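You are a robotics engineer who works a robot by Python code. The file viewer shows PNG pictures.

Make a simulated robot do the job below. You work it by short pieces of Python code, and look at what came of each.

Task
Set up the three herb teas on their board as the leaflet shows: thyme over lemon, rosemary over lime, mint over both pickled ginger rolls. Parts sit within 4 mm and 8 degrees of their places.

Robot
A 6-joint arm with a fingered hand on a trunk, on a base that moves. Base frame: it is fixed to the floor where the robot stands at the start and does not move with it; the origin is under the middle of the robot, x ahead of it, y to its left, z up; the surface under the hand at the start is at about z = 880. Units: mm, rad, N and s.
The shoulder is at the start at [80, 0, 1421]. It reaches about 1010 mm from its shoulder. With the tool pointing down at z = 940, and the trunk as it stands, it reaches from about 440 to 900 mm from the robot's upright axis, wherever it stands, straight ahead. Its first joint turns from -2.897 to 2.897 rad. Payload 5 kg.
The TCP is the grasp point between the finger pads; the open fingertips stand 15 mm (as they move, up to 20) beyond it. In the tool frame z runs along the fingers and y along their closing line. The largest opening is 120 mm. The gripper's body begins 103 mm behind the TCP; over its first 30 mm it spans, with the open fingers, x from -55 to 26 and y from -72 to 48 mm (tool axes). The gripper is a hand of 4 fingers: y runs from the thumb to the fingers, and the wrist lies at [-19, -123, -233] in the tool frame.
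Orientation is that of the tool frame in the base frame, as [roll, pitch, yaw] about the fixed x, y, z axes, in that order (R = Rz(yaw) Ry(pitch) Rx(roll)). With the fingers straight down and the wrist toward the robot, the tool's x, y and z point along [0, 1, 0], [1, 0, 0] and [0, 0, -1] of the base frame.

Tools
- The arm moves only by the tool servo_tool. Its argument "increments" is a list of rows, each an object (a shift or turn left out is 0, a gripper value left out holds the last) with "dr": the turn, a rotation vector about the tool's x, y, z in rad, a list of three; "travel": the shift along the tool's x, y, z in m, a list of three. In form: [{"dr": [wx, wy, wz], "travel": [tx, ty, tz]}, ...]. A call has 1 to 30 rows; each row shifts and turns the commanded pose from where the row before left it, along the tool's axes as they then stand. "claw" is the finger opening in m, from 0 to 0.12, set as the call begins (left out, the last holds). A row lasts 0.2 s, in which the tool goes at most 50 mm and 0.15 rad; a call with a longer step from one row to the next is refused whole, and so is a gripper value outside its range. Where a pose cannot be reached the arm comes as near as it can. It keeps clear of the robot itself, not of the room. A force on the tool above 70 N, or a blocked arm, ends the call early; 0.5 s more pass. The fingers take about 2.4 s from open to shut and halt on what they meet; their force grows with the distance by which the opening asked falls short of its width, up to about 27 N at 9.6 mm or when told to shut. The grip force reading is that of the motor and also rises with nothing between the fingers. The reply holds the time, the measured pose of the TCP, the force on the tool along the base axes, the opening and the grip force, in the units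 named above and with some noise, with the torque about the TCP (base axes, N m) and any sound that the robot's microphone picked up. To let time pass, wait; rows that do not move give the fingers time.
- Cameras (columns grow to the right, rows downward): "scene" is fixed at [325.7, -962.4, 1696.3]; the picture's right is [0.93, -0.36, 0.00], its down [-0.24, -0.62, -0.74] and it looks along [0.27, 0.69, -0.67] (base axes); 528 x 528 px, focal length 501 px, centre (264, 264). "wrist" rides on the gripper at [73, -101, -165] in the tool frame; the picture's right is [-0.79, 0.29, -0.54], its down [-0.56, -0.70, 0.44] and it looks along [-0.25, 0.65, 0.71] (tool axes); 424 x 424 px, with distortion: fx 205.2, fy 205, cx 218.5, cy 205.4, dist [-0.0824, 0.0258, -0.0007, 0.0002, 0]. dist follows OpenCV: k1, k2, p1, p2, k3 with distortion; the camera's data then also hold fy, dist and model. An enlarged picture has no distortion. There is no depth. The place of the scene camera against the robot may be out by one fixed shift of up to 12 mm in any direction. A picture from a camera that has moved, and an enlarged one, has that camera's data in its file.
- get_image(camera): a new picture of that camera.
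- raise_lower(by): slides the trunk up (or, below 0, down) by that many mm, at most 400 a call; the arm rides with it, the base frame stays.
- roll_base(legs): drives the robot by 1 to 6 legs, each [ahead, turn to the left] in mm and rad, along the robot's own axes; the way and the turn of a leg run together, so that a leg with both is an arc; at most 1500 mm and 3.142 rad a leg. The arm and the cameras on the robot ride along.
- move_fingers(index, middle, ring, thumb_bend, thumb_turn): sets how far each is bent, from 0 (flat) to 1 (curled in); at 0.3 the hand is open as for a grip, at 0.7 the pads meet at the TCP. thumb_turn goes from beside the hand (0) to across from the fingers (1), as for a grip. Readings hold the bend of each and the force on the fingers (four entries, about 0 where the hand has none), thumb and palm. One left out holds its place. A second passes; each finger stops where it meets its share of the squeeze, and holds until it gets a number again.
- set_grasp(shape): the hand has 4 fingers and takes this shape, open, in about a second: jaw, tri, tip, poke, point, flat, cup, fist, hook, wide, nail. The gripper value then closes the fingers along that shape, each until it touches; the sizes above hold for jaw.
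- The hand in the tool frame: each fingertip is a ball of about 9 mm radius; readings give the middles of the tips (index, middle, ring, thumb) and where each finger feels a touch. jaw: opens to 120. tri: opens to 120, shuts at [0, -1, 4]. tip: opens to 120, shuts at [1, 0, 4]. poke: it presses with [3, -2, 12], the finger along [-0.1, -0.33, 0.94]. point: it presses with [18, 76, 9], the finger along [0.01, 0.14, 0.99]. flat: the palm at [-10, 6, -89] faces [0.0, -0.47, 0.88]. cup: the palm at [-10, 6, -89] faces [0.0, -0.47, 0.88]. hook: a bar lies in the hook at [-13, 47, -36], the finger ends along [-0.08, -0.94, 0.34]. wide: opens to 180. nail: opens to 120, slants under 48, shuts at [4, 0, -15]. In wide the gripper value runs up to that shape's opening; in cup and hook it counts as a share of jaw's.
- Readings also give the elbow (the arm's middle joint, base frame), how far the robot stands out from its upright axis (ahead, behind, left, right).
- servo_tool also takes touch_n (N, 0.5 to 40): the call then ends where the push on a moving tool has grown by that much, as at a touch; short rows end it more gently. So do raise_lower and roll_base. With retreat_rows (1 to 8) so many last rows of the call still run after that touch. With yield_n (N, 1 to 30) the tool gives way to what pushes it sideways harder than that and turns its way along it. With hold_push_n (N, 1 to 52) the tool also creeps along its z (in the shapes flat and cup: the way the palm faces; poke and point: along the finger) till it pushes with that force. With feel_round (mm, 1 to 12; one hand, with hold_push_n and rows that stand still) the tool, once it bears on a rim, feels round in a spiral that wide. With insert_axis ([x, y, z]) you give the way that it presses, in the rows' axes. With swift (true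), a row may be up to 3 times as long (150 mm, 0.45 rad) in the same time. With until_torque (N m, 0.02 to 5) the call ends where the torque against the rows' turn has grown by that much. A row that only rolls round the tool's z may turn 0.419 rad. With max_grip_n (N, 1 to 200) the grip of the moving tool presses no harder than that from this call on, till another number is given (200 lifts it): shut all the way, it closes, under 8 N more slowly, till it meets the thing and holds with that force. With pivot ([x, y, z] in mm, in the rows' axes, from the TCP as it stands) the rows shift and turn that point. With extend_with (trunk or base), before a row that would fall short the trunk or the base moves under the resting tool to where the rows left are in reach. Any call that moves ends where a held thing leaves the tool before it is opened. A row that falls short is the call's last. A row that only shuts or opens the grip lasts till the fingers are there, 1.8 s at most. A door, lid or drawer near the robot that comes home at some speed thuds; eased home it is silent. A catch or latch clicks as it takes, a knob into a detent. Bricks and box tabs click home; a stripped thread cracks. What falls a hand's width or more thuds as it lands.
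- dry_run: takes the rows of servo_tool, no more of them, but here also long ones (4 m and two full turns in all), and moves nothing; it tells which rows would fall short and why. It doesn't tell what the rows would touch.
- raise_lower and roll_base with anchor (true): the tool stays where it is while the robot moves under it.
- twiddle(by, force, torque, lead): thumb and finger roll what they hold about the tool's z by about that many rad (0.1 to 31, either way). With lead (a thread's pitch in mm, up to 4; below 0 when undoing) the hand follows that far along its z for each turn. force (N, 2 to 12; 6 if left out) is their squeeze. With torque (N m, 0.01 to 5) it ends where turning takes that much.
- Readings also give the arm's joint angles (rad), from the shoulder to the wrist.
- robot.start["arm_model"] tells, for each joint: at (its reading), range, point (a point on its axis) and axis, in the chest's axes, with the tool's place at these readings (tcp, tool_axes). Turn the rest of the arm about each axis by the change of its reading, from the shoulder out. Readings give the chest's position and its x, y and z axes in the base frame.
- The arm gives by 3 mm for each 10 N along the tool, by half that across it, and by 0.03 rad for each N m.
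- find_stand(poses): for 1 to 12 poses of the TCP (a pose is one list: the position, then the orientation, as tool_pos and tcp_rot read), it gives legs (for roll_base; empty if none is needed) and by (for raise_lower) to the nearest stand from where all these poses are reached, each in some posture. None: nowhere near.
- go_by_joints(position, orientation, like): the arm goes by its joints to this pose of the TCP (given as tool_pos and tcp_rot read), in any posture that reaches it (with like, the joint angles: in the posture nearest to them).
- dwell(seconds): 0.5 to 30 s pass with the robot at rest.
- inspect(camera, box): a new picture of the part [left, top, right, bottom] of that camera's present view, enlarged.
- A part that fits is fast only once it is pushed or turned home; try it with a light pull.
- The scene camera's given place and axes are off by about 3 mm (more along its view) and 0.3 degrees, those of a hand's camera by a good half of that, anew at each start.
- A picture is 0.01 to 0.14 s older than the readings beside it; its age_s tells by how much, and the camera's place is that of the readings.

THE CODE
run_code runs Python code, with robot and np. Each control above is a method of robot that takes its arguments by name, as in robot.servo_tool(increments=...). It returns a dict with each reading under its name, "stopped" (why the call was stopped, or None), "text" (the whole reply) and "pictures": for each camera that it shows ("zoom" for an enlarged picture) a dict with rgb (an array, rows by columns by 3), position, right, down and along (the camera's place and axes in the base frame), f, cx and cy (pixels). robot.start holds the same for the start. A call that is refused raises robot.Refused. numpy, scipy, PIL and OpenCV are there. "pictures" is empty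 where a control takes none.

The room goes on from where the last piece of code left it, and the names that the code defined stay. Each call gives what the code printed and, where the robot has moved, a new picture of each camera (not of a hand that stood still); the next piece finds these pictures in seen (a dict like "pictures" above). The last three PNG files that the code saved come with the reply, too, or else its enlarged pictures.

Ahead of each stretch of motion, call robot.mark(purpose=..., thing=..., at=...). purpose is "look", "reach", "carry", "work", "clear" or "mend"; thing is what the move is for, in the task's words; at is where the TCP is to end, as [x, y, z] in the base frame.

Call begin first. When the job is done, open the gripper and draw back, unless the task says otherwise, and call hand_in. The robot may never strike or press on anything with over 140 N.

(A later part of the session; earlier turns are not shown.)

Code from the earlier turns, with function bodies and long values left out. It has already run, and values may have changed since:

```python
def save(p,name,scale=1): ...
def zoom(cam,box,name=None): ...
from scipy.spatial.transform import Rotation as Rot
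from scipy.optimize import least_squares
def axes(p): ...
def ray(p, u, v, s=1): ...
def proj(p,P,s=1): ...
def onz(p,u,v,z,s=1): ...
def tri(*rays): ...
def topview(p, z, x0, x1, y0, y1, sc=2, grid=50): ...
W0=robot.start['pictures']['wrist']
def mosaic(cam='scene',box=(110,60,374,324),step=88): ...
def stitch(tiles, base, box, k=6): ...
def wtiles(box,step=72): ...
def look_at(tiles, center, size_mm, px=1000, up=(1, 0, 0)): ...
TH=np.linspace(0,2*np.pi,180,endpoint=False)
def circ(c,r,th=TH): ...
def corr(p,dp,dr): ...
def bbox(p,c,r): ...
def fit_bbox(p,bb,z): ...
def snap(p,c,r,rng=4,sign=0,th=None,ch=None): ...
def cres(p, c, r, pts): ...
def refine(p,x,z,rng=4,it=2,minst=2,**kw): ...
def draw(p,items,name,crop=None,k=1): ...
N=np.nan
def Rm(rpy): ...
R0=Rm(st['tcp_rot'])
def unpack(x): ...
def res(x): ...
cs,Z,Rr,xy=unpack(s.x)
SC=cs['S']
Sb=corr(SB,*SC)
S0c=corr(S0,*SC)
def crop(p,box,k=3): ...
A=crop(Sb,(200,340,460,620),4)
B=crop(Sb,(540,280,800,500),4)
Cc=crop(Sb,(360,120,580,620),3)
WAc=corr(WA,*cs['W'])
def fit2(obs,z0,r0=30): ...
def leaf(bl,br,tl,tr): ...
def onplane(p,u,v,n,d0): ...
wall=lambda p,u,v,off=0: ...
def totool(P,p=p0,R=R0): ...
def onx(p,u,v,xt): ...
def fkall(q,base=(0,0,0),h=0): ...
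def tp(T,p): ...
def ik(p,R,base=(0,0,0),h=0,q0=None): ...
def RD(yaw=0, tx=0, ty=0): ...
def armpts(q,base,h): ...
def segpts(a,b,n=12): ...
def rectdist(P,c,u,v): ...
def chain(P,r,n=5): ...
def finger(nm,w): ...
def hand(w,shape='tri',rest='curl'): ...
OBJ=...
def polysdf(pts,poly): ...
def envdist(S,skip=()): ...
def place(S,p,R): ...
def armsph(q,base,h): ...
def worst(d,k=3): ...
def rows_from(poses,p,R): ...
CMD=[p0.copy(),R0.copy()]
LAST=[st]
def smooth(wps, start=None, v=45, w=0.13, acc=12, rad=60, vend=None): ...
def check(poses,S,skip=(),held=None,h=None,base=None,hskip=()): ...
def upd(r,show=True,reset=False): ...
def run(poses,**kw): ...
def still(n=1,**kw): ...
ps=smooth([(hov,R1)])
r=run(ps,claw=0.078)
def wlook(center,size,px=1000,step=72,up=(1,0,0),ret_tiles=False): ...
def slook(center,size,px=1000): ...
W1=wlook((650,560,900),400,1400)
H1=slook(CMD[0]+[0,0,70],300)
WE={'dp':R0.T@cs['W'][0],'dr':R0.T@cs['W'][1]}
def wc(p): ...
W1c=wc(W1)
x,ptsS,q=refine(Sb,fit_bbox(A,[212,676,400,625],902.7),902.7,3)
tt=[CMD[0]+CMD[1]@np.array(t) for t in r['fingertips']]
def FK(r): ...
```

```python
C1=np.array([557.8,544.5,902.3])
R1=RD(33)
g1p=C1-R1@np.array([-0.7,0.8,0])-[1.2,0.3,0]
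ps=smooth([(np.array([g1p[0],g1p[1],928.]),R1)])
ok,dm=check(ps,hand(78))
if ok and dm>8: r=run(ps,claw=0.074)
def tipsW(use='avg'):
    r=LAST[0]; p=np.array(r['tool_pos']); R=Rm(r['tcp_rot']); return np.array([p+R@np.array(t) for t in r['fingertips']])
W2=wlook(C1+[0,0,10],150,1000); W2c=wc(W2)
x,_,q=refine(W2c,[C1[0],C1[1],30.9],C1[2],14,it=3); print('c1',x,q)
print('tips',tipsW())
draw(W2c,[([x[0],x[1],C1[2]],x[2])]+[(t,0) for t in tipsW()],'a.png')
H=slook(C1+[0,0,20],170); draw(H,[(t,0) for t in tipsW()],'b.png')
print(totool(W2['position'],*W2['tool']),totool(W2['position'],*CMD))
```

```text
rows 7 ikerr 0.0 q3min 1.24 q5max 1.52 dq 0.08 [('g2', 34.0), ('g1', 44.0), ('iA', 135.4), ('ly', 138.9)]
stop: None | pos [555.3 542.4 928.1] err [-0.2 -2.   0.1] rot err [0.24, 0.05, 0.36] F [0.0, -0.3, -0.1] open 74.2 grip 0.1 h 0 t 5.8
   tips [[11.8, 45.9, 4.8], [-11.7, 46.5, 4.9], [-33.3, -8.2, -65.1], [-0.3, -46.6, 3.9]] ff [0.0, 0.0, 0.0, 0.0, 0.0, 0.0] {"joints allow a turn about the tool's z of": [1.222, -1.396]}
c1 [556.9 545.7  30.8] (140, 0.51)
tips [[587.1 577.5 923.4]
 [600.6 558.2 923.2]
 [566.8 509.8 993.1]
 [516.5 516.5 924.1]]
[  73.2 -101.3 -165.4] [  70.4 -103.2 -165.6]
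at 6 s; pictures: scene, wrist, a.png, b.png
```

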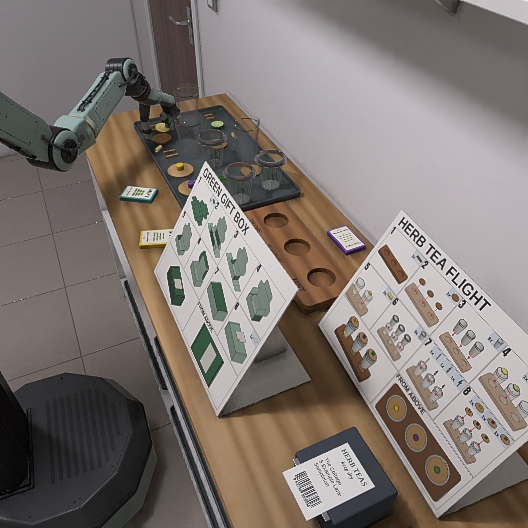

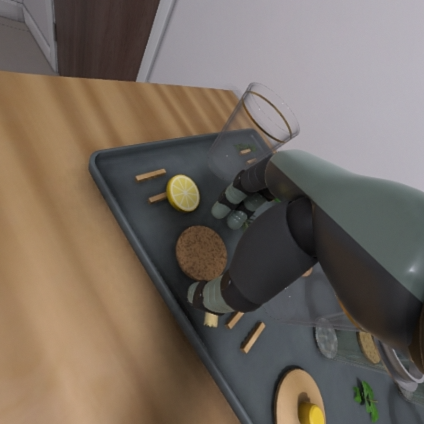

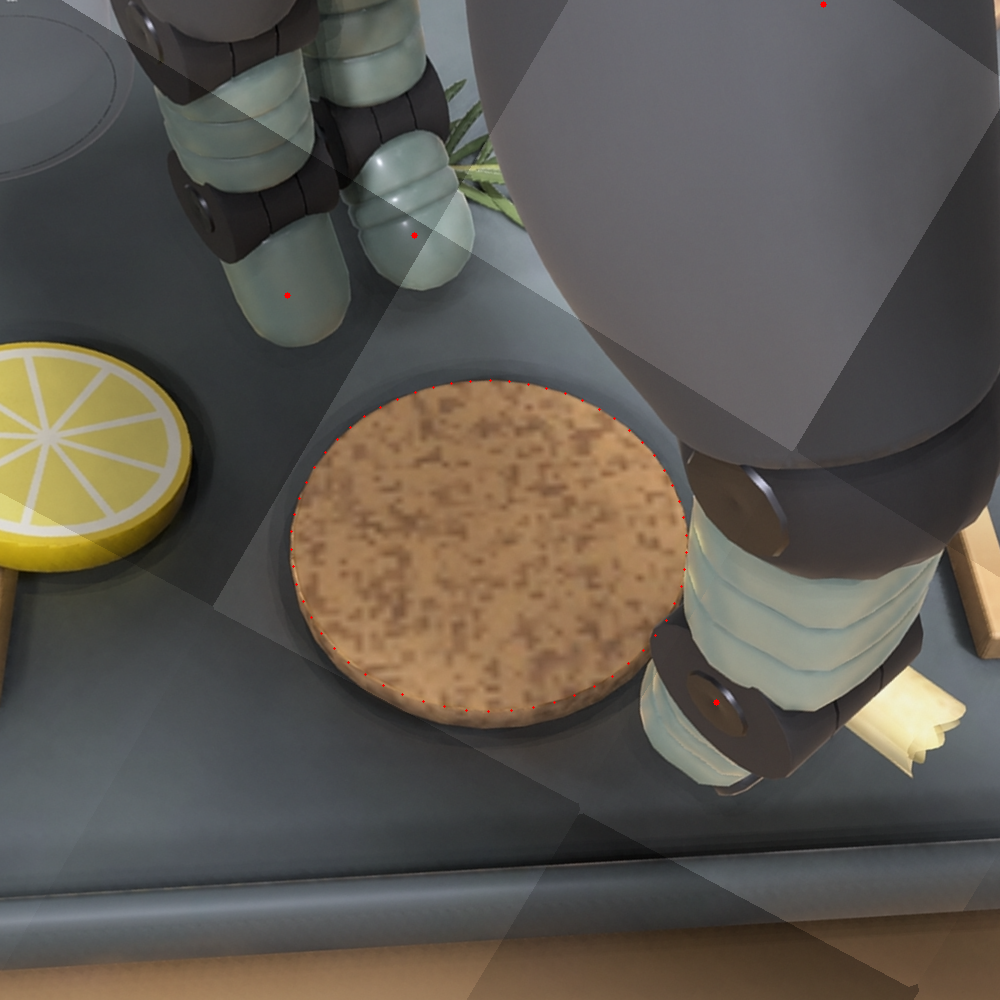

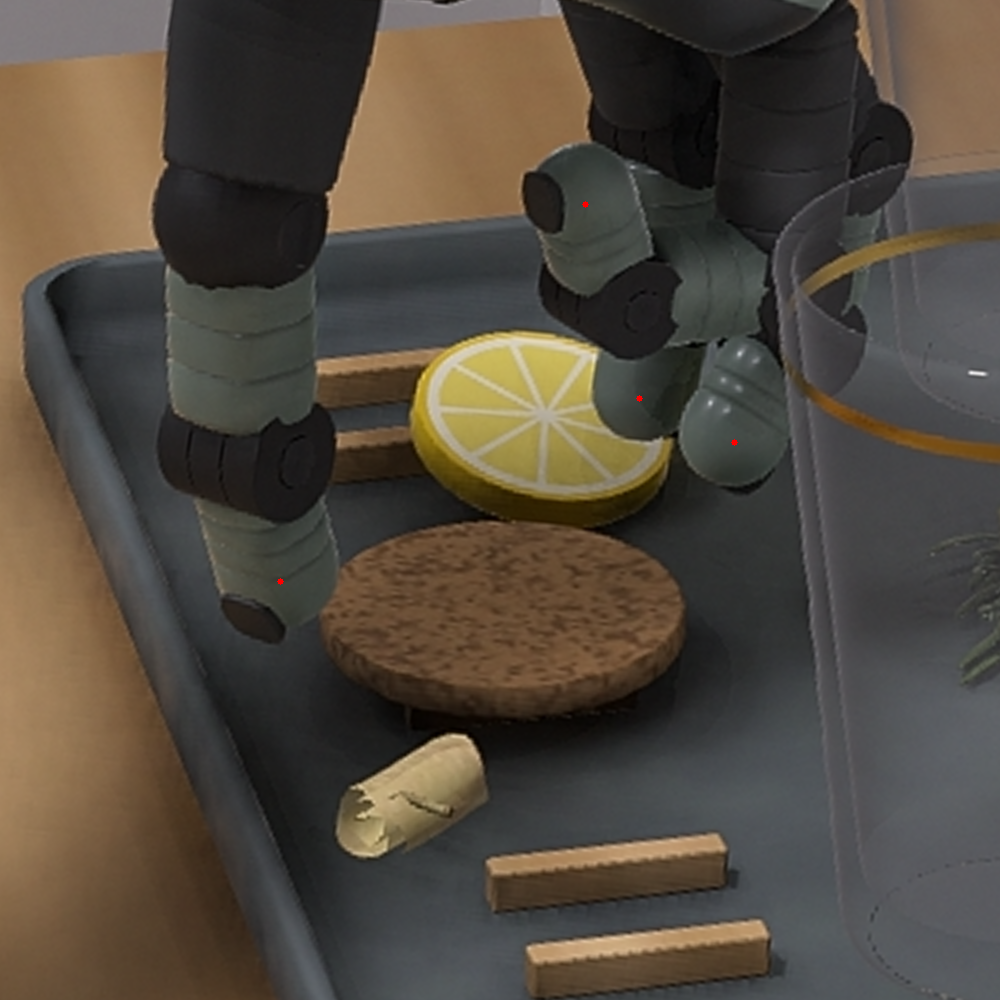

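```python
def errv(): return np.array(LAST[0]['tool_pos'])-CMD[0]
def to(p,R=None,v=45,acc=12,fix=True,**kw):
    R=CMD[1] if R is None else R
    return run(smooth([(np.array(p,float)-(errv() if fix else 0),R)],v=v,acc=acc),**kw)
r=to([556.3,545.2,906.3],v=5,touch_n=3)
r=still(1,claw=0.045,max_grip_n=6)
print(r['text'])
W3=wlook(C1+[0,0,10],150,1000); W3c=wc(W3)
x,_,q=refine(W3c,[C1[0],C1[1],30.9],C1[2],14,it=3); print('c1',x,q)
draw(W3c,[([x[0],x[1],C1[2]],x[2])]+[(t,0) for t in tipsW()],'a.png')
H=slook(C1+[0,0,20],170); draw(H,[(t,0) for t in tipsW()],'b.png')
```

```text
stop: None | pos [556.7 546.2 905.3] err [ 0.2 -1.  -0.9] rot err [0.26, 0.13, -0.16] F [-0.5, -0.6, -0.1] open 74.2 grip 0.1 h 0 t 7.2
   tips [[11.8, 45.9, 4.8], [-11.7, 46.5, 4.9], [-33.3, -8.2, -65.1], [-0.3, -46.6, 3.9]] ff [0.0, 0.0, 0.0, 0.0, 0.0, 0.1] {"joints allow a turn about the tool's z of": [1.047, -1.222]}
stop: None | pos [556.8 546.2 905.7] err [ 0.3 -1.  -0.5] rot err [0.26, 0.13, -0.16] F [-0.3, -0.3, 1.7] open 55.0 grip 5.7 h 0 t 8.5
   tips [[11.6, 35.9, 5.3], [-11.8, 35.1, 5.4], [-33.1, -8.1, -70.8], [0.4, -39.5, 2.4]] ff [2.5, 2.9, 0.0, 0.0, 5.0, 0.0] {'mean force': [0.11, -0.21, 0.35], 'touch': [[10.3, 29.6, 7.2], [-9.4, 29.5, 7.1], None, [-0.6, -31.4, 6.9]], "joints allow a turn about the tool's z of": [1.047, -1.222]}
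time_s: 8.5
tool_pos: [556.8, 546.2, 905.7]
tcp_rot: [3.141, -0.005, 2.144]
contact_force: [-0.3, -0.3, 1.7]
mean force: [0.11, -0.21, 0.35]
torque: [0.01, -0.03, -0.01]
opening: 55.0
gripper_force: 5.7
shape: tri
bend: [0.52, 0.52, 0.98, 0.51, 1.0]
finger forces: [2.5, 2.9, 0.0, 0.0, 5.0, 0.0]
fingertips: [[11.6, 35.9, 5.3], [-11.8, 35.1, 5.4], [-33.1, -8.1, -70.8], [0.4, -39.5, 2.4]]
touch: [[10.3, 29.6, 7.2], [-9.4, 29.5, 7.1], -, [-0.6, -31.4, 6.9]]
joint angles: [-0.876, 0.595, 0.0, 1.185, -0.194, -1.164, 0.325]
elbow: [249.0, 198.8, 1102.7]
joints allow a turn about the tool's z of: [1.047, -1.222]
trunk travel left (down, up): [-700.0, 140.0]
robot x, y, heading: [1.5, -0.5, 0.001]
stands out: [635.0, 296.0, 602.0, 338.0]
chest position: [-0.6, 0.8, 1421.4]
chest axes: [[1.0, 0.0, 0.0], [0.0, 1.0, -0.0001], [0.0, 0.0001, 1.0]]
c1 [558.4 543.7  31.5] (60, 0.61)
at 9 s; pictures: scene, wrist, a.png, b.png
```

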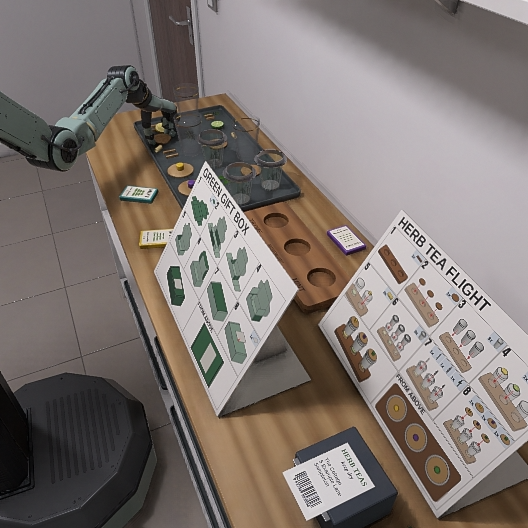

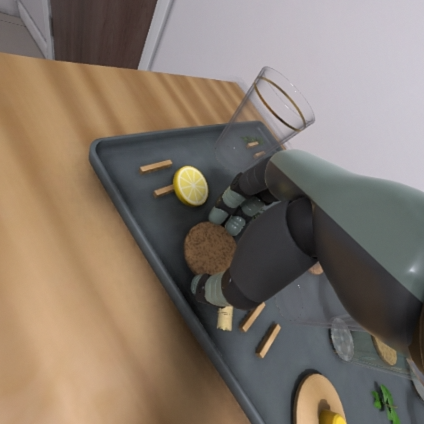

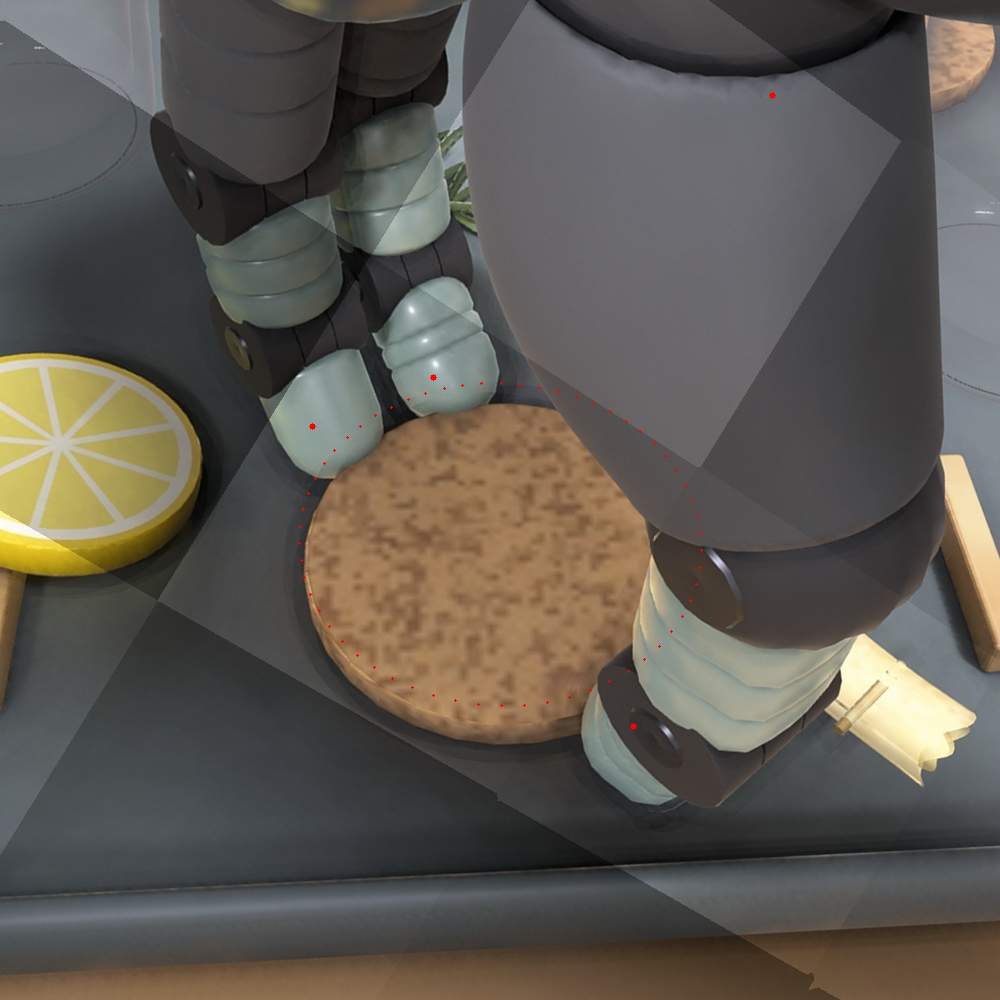

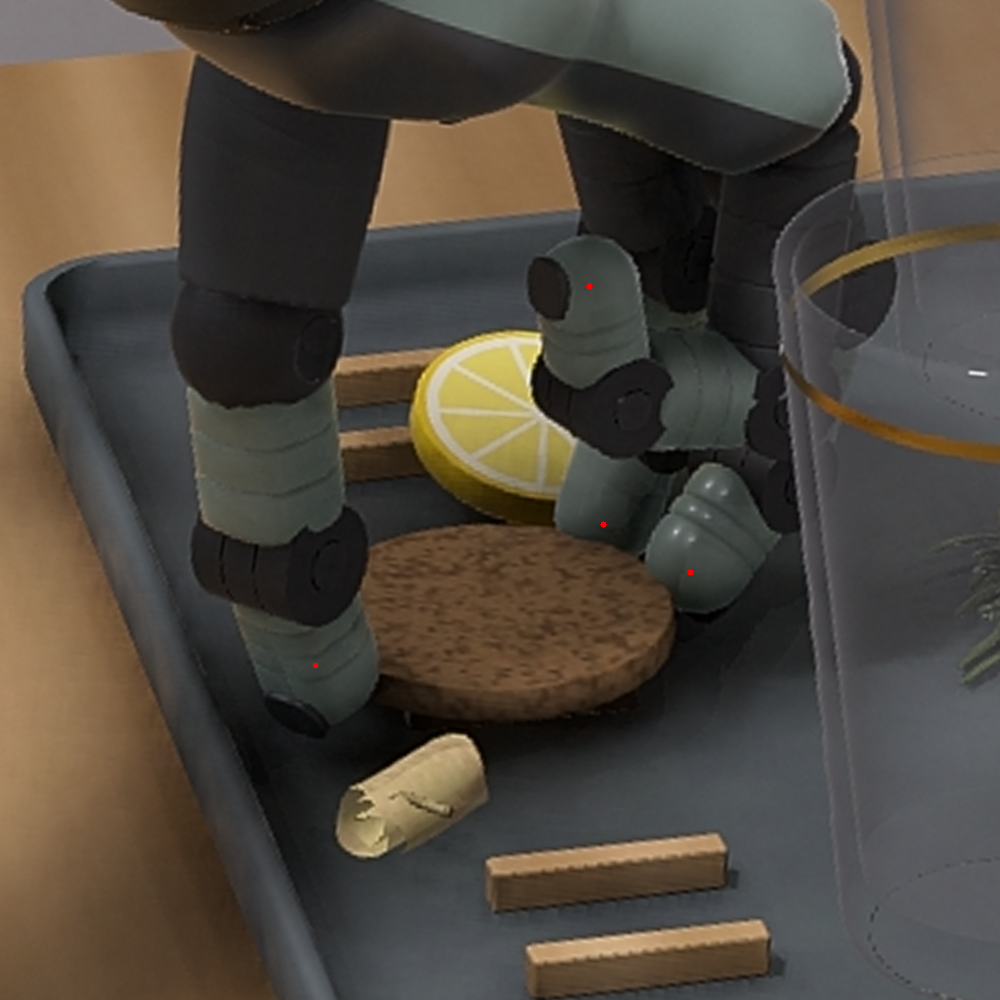

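```python
def disc(c,r,t=3):
    return np.array([[c[0]+(r-t)*np.cos(a),c[1]+(r-t)*np.sin(a),c[2],t] for a in np.linspace(0,2*np.pi,16,endpoint=False)]+[[*c,t]])
REC={'r1':np.array([733.3,-10.9,911.7]),'r2':np.array([740.6,-127.8,911.7]),'r3':np.array([747.9,-244.9,911.7])}
OBJ['g1'][1:3]=[677,647]
for yaw in (-50,-60,-70,-80):
    Rr1=RD(yaw)
    wps=[(np.array([CMD[0][0],CMD[0][1],1060.]),RD(30)),(np.array([690,200,1060.]),RD(yaw*0.6)),(np.array([733,-10,1045.]),Rr1),(np.array([733,-10,945.]),Rr1)]
    ps=smooth(wps); check(ps,hand(58),held=disc([0,-1.5,6],31))
pH,RH=W1['tool']
for nm,(u,v,xt) in {'mid pip':(720,535,-23),'mid dip':(697,645,-22),'ring pip':(685,603,-47),'ring dip':(595,610,-44),'th mcp':(403,568,-12),'th ip':(400,693,-11),'knuckle':(700,400,-45),'palm low':(650,460,-50)}.items():
    print(nm,totool(onplane(H1,u,v,RH[:,0],RH[:,0]@pH+xt),pH,RH))
```

```text
rows 23 ikerr 0.0 q3min 1.20 q5max 1.82 dq 0.10 [('g2', 27.6), ('held-g2', 38.8), ('g1', 47.0), ('iB', 48.1)]
rows 23 ikerr 0.0 q3min 1.20 q5max 1.86 dq 0.10 [('g2', 27.6), ('held-g2', 38.8), ('g1', 47.0), ('iB', 47.7)]
rows 24 ikerr 0.0 q3min 1.20 q5max 1.91 dq 0.10 [('g2', 27.6), ('held-g2', 38.8), ('g1', 47.0), ('iB', 47.6)]
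rows 25 ikerr 0.0 q3min 1.16 q5max 1.96 dq 0.10 [('g2', 27.6), ('held-g2', 38.8), ('g1', 47.0), ('iB', 47.5)]
mid pip [-23.   68.  -45.8]
mid dip [-22.   59.5 -11.5]
ring pip [-47.   28.6 -40.8]
ring dip [-44.   -6.2 -47.2]
th mcp [-12.  -53.5 -64.1]
th ip [-11.  -54.2 -24.5]
knuckle [ -45.    36.  -102.9]
palm low [-50.   10.3 -91.7]
at 9 s; pictures: none, as the robot has not moved
```

```python
robot.mark(purpose='carry',thing='cork coaster',at=[733,-11,927])
Rr1=RD(-60)
wps=[(np.array([CMD[0][0],CMD[0][1],1060.]),RD(30)),(np.array([690,200,1060.]),RD(-36)),(np.array([733,-12,1045.]),Rr1),(np.array([734,-12,950.]),Rr1)]
ps=smooth(wps,acc=9); ok,dm=check(ps,hand(58),held=disc([0,-1.5,6],31))
if ok and dm>10: r=run(ps)
W4=wlook(REC['r1']+[0,0,15],170,1100); W4c=wc(W4); save(W4,'a.png')
H=slook(REC['r1']+[0,0,25],170); save(H,'b.png')
```

```text
rows 24 ikerr 0.0 q3min 1.19 q5max 1.86 dq 0.10 [('g2', 27.6), ('held-g2', 38.8), ('g1', 48.3), ('iB', 49.3)]
stop: None | pos [734.9 -11.6 948.9] err [ 0.9  0.4 -1.1] rot err [0.26, -0.05, -0.21] F [-1.1, -0.5, -0.4] open 55.0 grip 5.9 h 0 t 13.7
   tips [[11.6, 36.0, 5.1], [-11.8, 35.1, 5.4], [-32.7, -4.4, -77.9], [1.1, -38.9, 2.4]] ff [2.1, 3.0, 0.0, 0.0, 4.6, 0.0] {'touch': [[9.4, 28.7, 7.1], [-10.2, 30.3, 7.5], None, [0.1, -31.1, 7.4]], "joints allow a turn about the tool's z of": [1.047, -2.793]}
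at 14 s; pictures: scene, wrist, a.png, b.png
```

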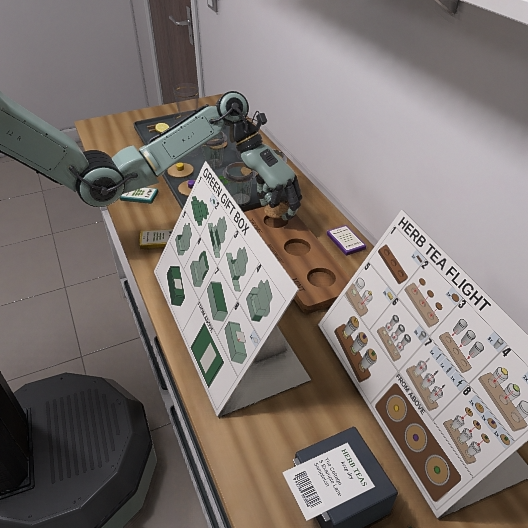

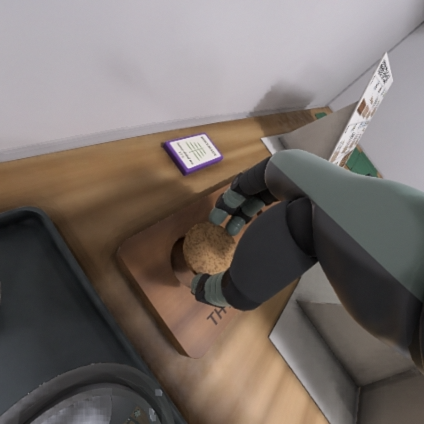

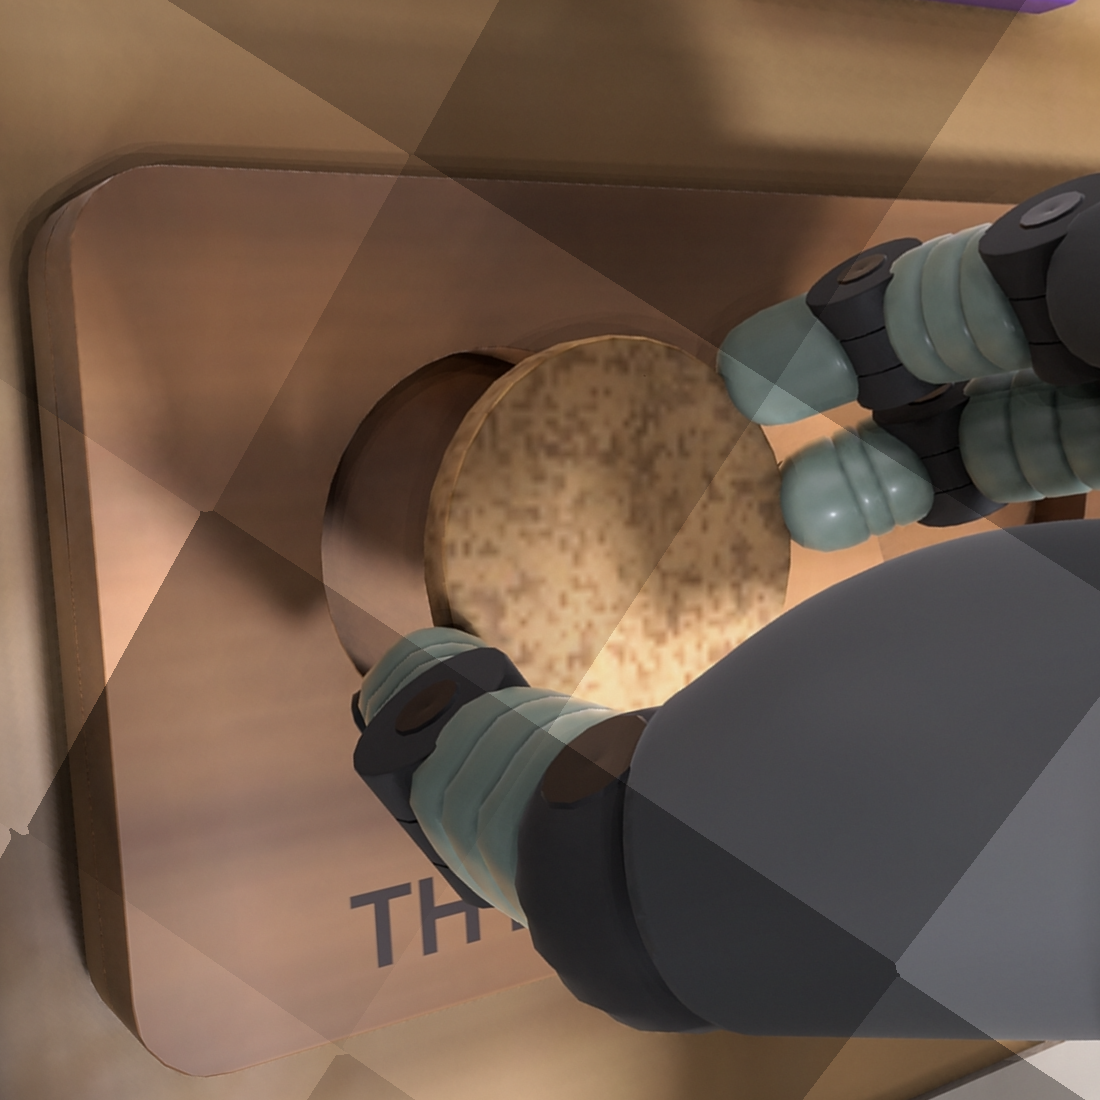

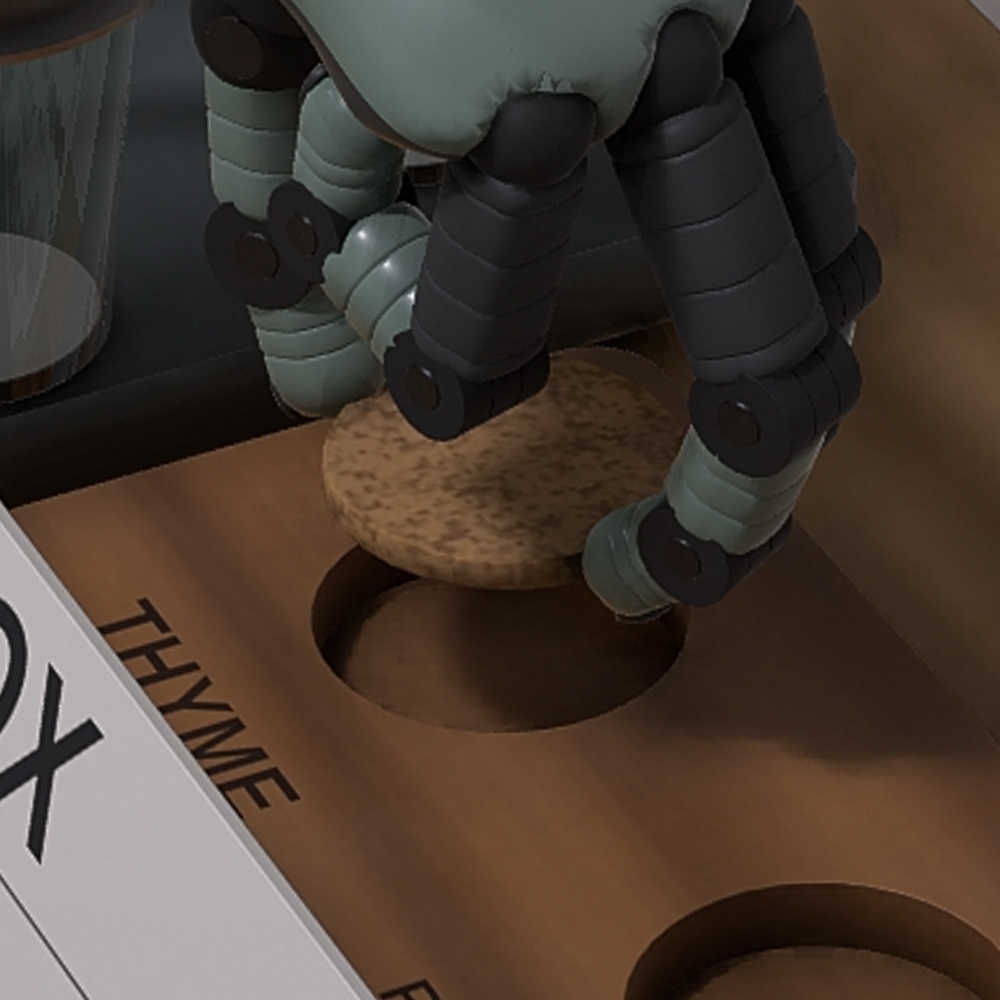

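```python
def snapfit(p,c,r,rngs=(14,6,3),free='xy',arcs=None,minst=1.5,**kw):
    # horizontal circle; free: which of x, y, z, r are fitted; arcs: list of (deg0,deg1)
    v=np.array([*c,r],float); ix=['xyzr'.index(k) for k in free]
    th=TH if arcs is None else np.radians(np.concatenate([np.arange(a,b,1.5) for a,b in arcs]))
    for rg in rngs:
        pts,stg=snap(p,v[:3],v[3],rg,th=th,**kw); pts=pts[stg>minst]
        def f(x):
            u=v.copy(); u[ix]=x; return cres(p,u[:3],u[3],pts)
        v[ix]=least_squares(f,v[ix],loss='cauchy',f_scale=max(0.6,rg/6)).x
    e=cres(p,v[:3],v[3],pts); good=np.abs(e)<1.5
    return v,pts[good],(int(good.sum()),len(th),round(float(e[good].std()),2))
def multifit(obs,c,r,free='xyz'):
    v=np.array([*c,r],float); ix=['xyzr'.index(k) for k in free]
    def f(x):
        u=v.copy(); u[ix]=x; return np.concatenate([cres(p,u[:3],u[3],np.array(pts,float)) for p,pts in obs])
    s=least_squares(f,v[ix],loss='soft_l1'); v[ix]=s.x; return v,round(float(s.fun.std()),2)
vr,pr,q=snapfit(W4c,REC['r1'],32.4,arcs=[(20,125)]); print('recess wrist',vr,q)
vs,_,q=snapfit(H,REC['r1'],32.4,arcs=[(90,290)]); print('recess scene',vs,q)
pw=[(620,336),(680,349),(720,380),(780,465),(789,560),(783,605),(447,540),(460,470),(500,400),(550,354),(455,600)]
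psn=[(324,455),(345,405),(560,352),(620,360),(680,410),(345,500),(400,540),(500,562),(570,555)]
v,e=multifit([(W4c,pw),(H,psn)],[733,-11,945],30.9); print('coaster',v,e)
v1,p1,q1=snapfit(W4c,v[:3],30.9,rngs=(6,3),arcs=[(-110,-75),(-30,10),(20,110)]); v2,p2,q2=snapfit(H,v[:3],30.9,rngs=(6,3),arcs=[(-60,10),(100,250)]); print(v1,q1,v2,q2)
v,e=multifit([(W4c,p1),(H,p2)],v[:3],30.9); print('coaster',v,e,'in tool',totool(v[:3],*W4['tool']))
draw(W4c,[(v[:3],v[3]),(vr[:3],vr[3])],'a.png'); draw(H,[(v[:3],v[3]),(vs[:3],vs[3])],'b.png')
```

```text
recess wrist [732.9 -10.1 911.7  32.4] (70, 70, 0.38)
recess scene [733.3 -10.8 911.7  32.4] (127, 134, 0.39)
coaster [734.3 -11.1 946.5  30.9] 4.31
[733.6 -10.7 946.5  30.9] (65, 111, 0.71) [734.  -11.7 946.5  30.9] (74, 147, 0.68)
coaster [734.  -11.2 946.1  30.9] 1.38 in tool [-0.6 -0.8  2.8]
at 14 s; pictures: a.png, b.png
```

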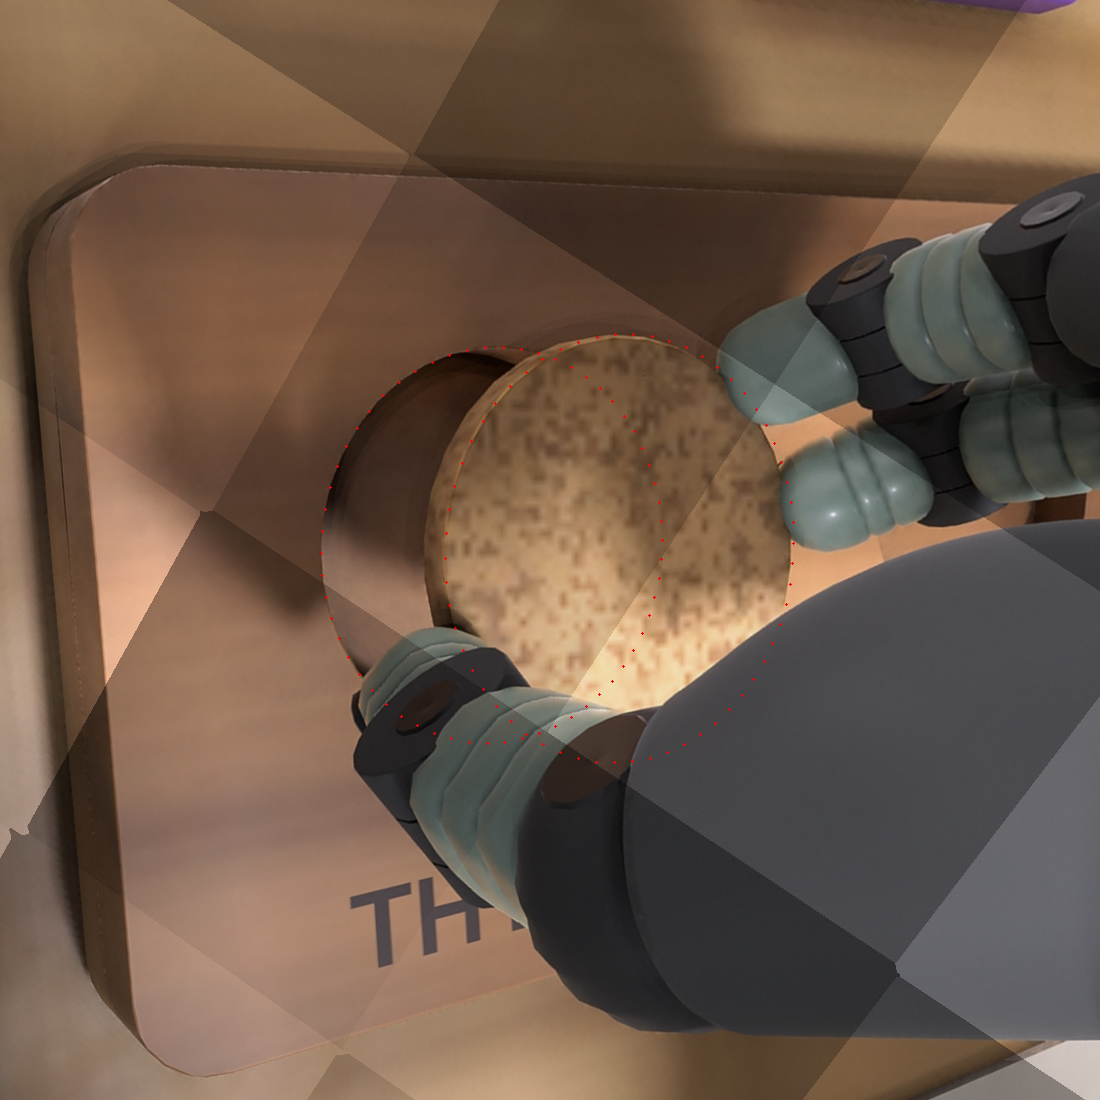

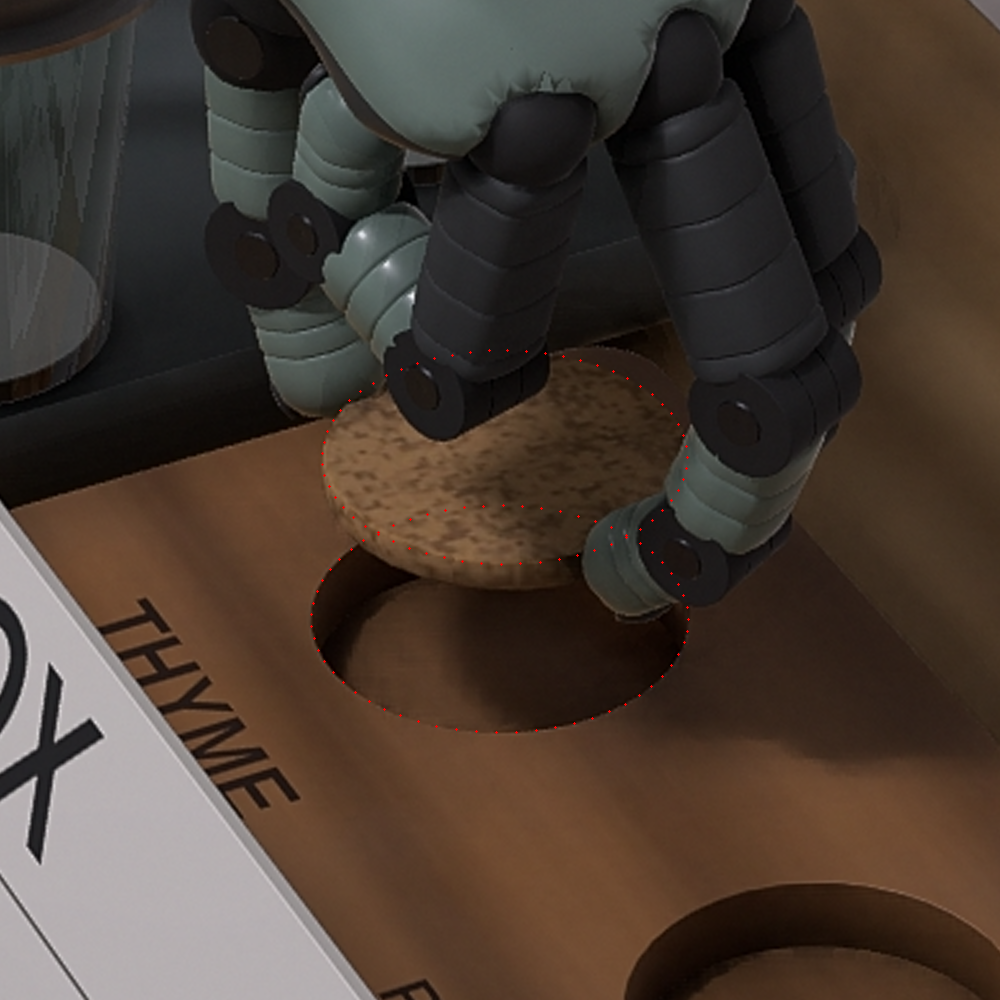

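```python
pr_=np.array(LAST[0]['tool_pos'])
r=to([pr_[0]-0.7,pr_[1]+0.7,928.0],v=5,touch_n=2)
def coaster_off(rec,ct,warcs,sarcs,rarcs):
    p=np.array(LAST[0]['tool_pos']); R=Rm(LAST[0]['tcp_rot']); c=p+R@np.array(ct)
    W=wc(wlook(rec+[0,0,5],130,1000)); H=slook(rec+[0,0,10],130)
    v1,p1,q1=snapfit(W,c,30.9,rngs=(10,5,3),arcs=warcs); v2,p2,q2=snapfit(H,c,30.9,rngs=(10,5,3),arcs=sarcs)
    v,e=multifit([(W,p1),(H,p2)],c,30.9); print('pred',c,'w',v1,q1,'s',v2,q2,'both',v,e,'off',v[:2]-rec[:2])
    draw(W,[(v[:3],v[3]),(rec,32.4)],'a.png'); draw(H,[(v[:3],v[3]),(rec,32.4)],'b.png'); return v,W,H
v,W5,H=coaster_off(REC['r1'],[-0.6,-0.8,2.8],[(-110,-75),(-30,10),(20,110)],[(-60,10),(100,250)],None)
```

```text
stop: None | pos [734.3 -13.1 928.9] err [ 1.  -1.8 -0.2] rot err [0.26, -0.05, -0.21] F [-0.2, -0.3, -0.7] open 55.0 grip 5.9 h 0 t 15.2
   tips [[11.6, 36.0, 5.1], [-11.8, 35.1, 5.4], [-32.7, -4.4, -77.9], [1.1, -38.9, 2.4]] ff [2.2, 3.0, 0.0, 0.1, 4.7, 0.1] {'touch': [[9.2, 28.4, 7.4], [-10.3, 29.5, 7.5], None, [0.5, -30.8, 6.4]], "joints allow a turn about the tool's z of": [0.873, -2.618]}
pred [733.4 -12.7 926.1] w [733.1 -11.3 926.1  30.9] (43, 111, 0.84) s [732.9 -13.  926.1  30.9] (69, 147, 0.84) both [733.3 -11.9 925.2  30.9] 0.91 off [-0. -1.]
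at 15 s; pictures: scene, wrist, a.png, b.png
```

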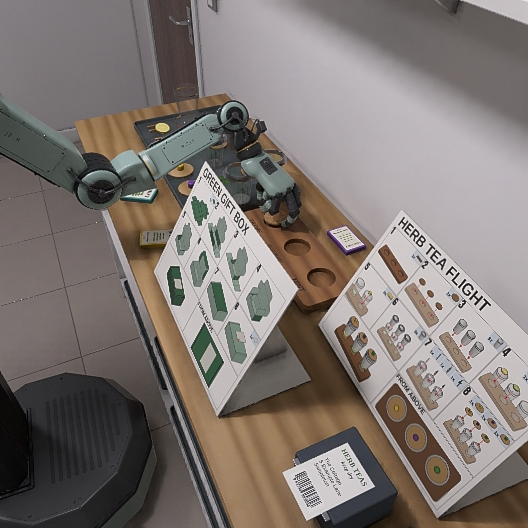

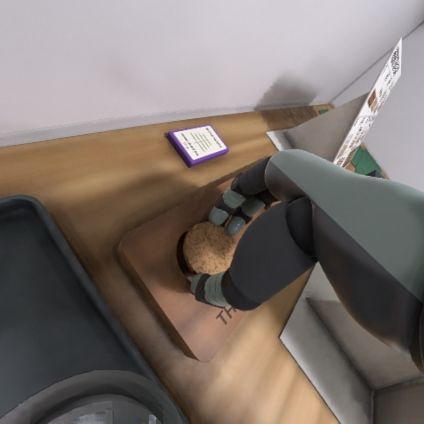

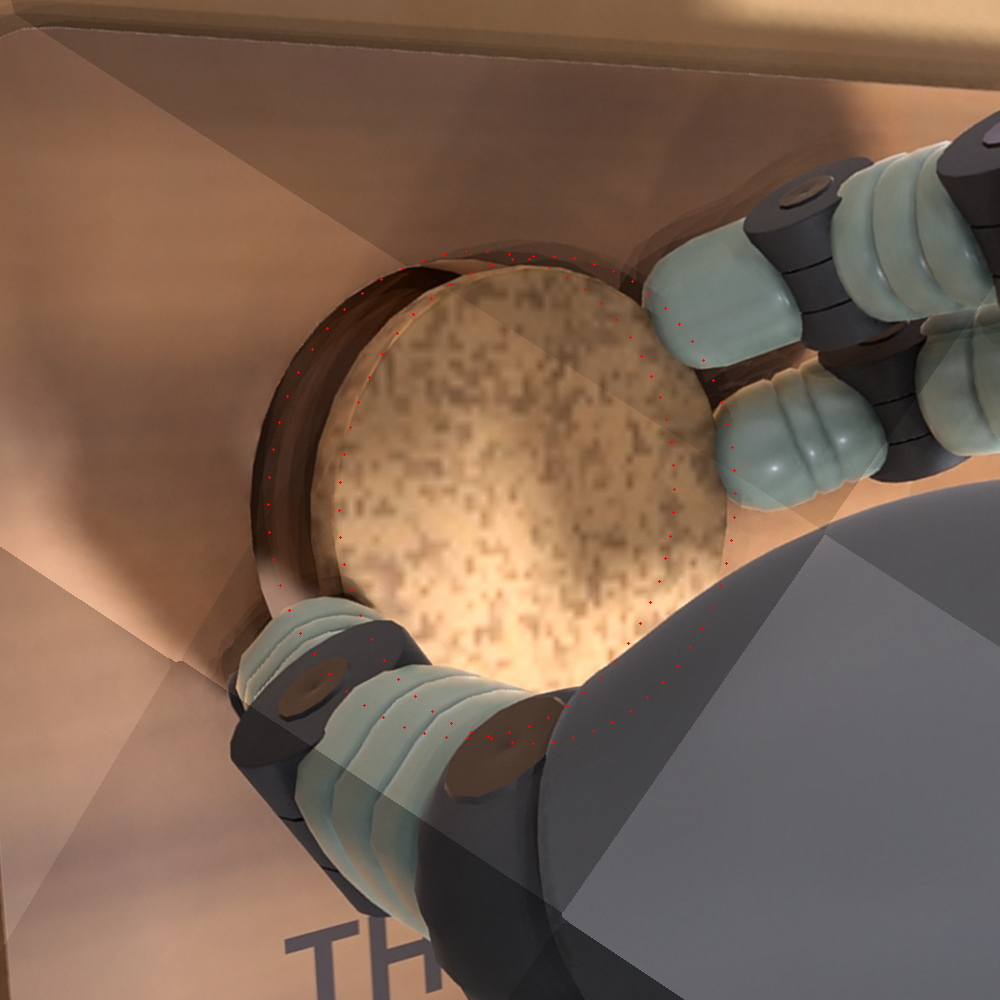

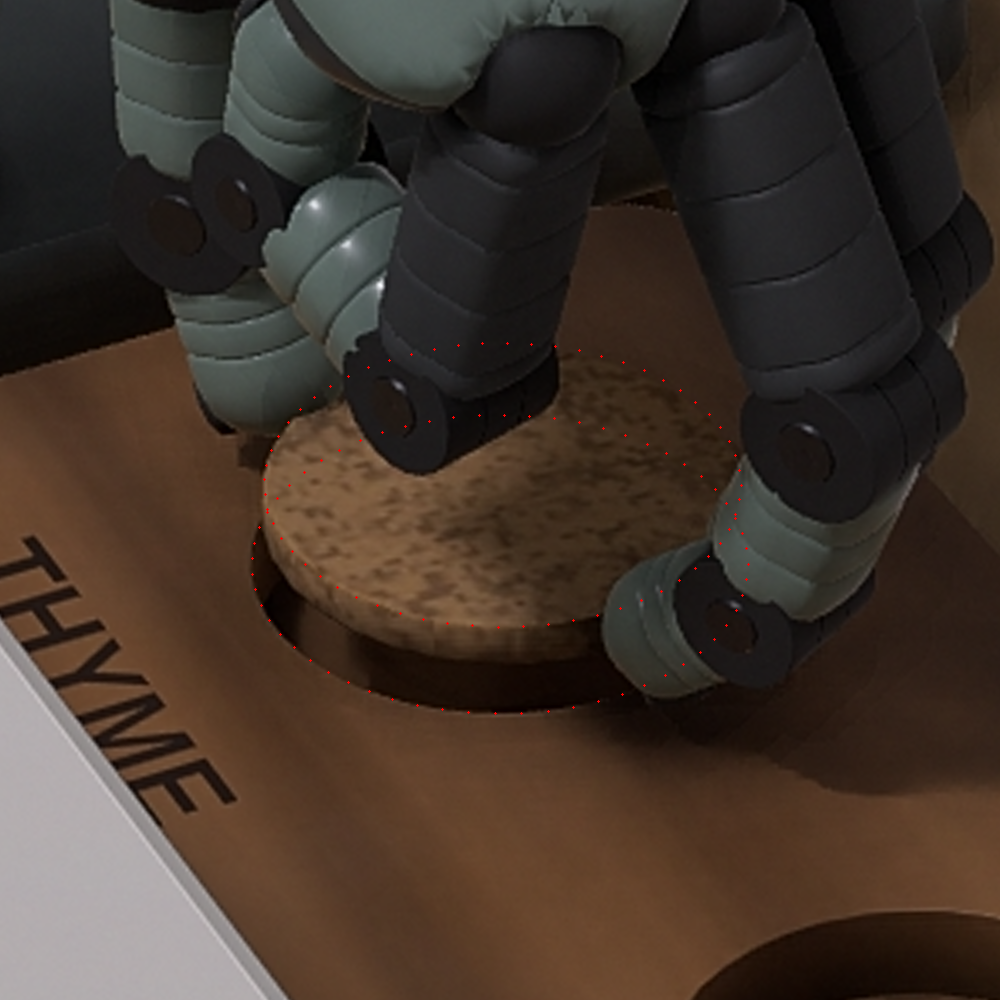

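```python
def align(W,c,r,arcs,rngs=(25,10,3)):
    v,p,q=snapfit(W,c,r,rngs=rngs,arcs=arcs); d=np.array(c)-v[:3]; print('align',d,q); return corr(W,d,np.zeros(3))
W5a=align(W5,REC['r1'],32.4,[(15,125)])
c=np.array([732.9,-13,926.])
v1,p1,q1=snapfit(W5a,c,30.9,rngs=(14,6,3),arcs=[(-110,-75),(-30,10),(20,110)]); v2,p2,q2=snapfit(H,c,30.9,rngs=(8,5,3),arcs=[(-60,10),(100,250)])
v,e=multifit([(W5a,p1),(H,p2)],c,30.9); print(v1,q1,v2,q2,v,e,'off',v[:2]-REC['r1'][:2])
draw(W5a,[(v[:3],v[3]),(REC['r1'],32.4)],'a.png')
print(totool(W5['position'],*W5['tool']),totool(W4c['position'],*W4['tool']))
```

```text
align [ 0.9 -2.4  0. ] (67, 74, 0.57)
[732.6 -12.9 926.   30.9] (55, 111, 0.63) [732.9 -12.8 926.   30.9] (69, 147, 0.85) [732.8 -12.9 926.1  30.9] 0.97 off [-0.5 -2. ]
[  72.  -103.  -164.7] [  72.6 -101.8 -166.1]
at 15 s; pictures: a.png
```

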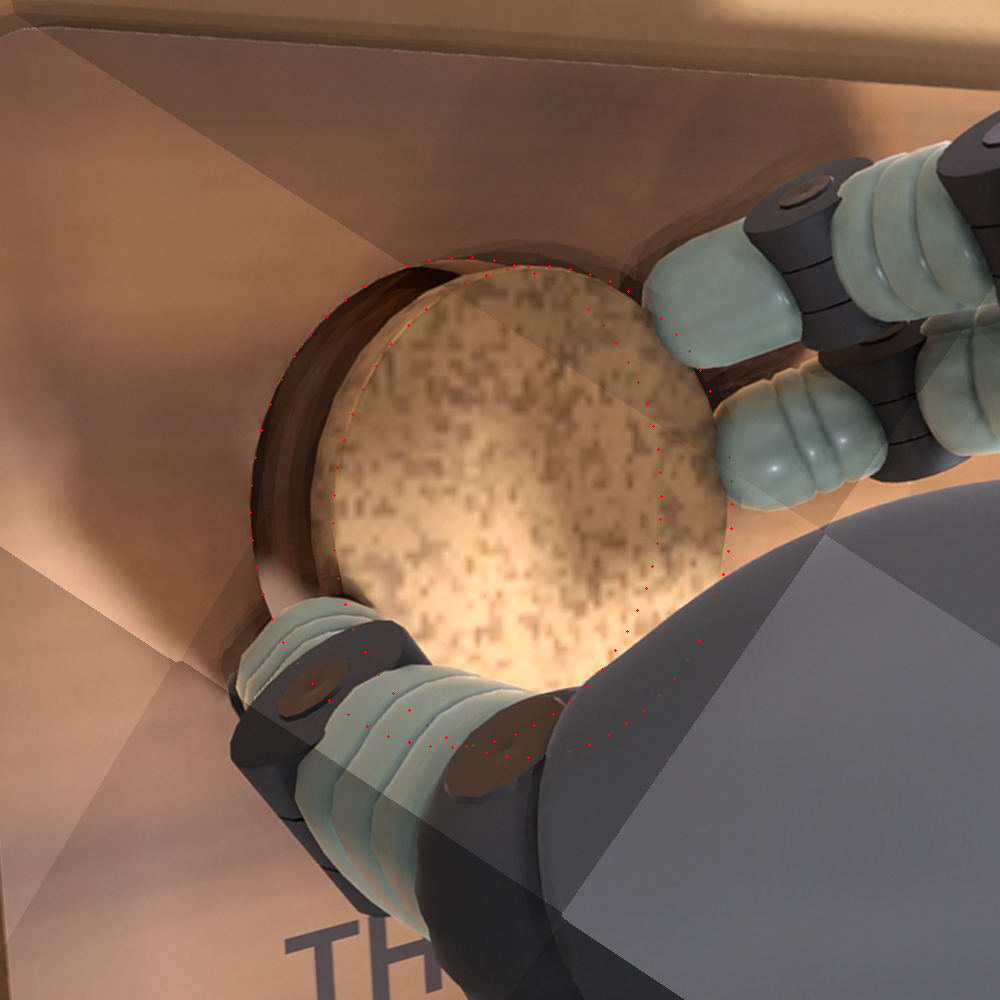

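```python
_A=[axes(W)@W['tool'][1] for W in (W1c,W2c,W3c,W4c,W5)]
RWc=Rot.from_matrix(np.array(_A)).mean().as_matrix(); print([np.degrees(Rot.from_matrix(a@RWc.T).as_rotvec()).round(2).tolist() for a in _A])
_B=[axes(W['raw'])@W['tool'][1] for W in (W1,W2,W3,W4,W5)]
RWraw=Rot.from_matrix(np.array(_B)).mean().as_matrix(); print([np.degrees(Rot.from_matrix(a@RWraw.T).as_rotvec()).round(2).tolist() for a in _B])
HE={'p':np.array([72.4,-101.3,-165.9]),'R':RWraw@Rot.from_rotvec(WE['dr']).as_matrix().T}
def wt(W):
    # the wrist picture, placed by the tool's reading and the hand-eye offset
    p,R=W['tool']; D=(HE['R']@R.T).T@axes(W['raw']); q=dict(W); A=axes(W)
    q['position']=p+R@HE['p']; q['right'],q['down'],q['along']=D@A[0],D@A[1],D@A[2]; return q
print(snapfit(wt(W4),REC['r1'],32.4,arcs=[(20,125)])[0]-[*REC['r1'],32.4], snapfit(wt(W2),C1,30.9)[0], snapfit(wt(W1),C1,30.9)[0])
pr_=np.array(LAST[0]['tool_pos'])
r=to([pr_[0]+0.5,pr_[1]+2.0,927.3],v=5,touch_n=2)
```

```text
[[0.26, 2.19, -37.6], [0.11, -0.63, -33.77], [-3.14, -2.09, -32.77], [2.09, 0.94, 58.63], [1.06, -0.28, 58.56]]
[[-0.03, -0.07, 0.01], [0.02, 0.07, -0.02], [-0.03, 0.06, -0.03], [-0.02, -0.05, 0.04], [0.06, -0.01, 0.01]]
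[-0.3  0.7  0.   0. ] [558.4 545.  902.3  30.9] [559.7 545.3 902.3  30.9]
stop: None | pos [734.1 -10.3 926.5] err [ 0.3 -1.  -1. ] rot err [0.26, -0.05, -0.21] F [0.5, -0.5, -0.2] open 55.0 grip 6.2 h 0 t 15.7
   tips [[11.6, 36.0, 5.1], [-11.8, 35.1, 5.4], [-32.7, -4.4, -77.9], [1.1, -38.9, 2.4]] ff [2.0, 2.9, 0.1, 0.1, 4.7, 0.0] {'touch': [[8.7, 28.9, 7.3], [-9.8, 30.1, 6.5], None, [0.4, -30.1, 6.4]], "joints allow a turn about the tool's z of": [0.873, -2.618]}
at 16 s; pictures: scene, wrist
```

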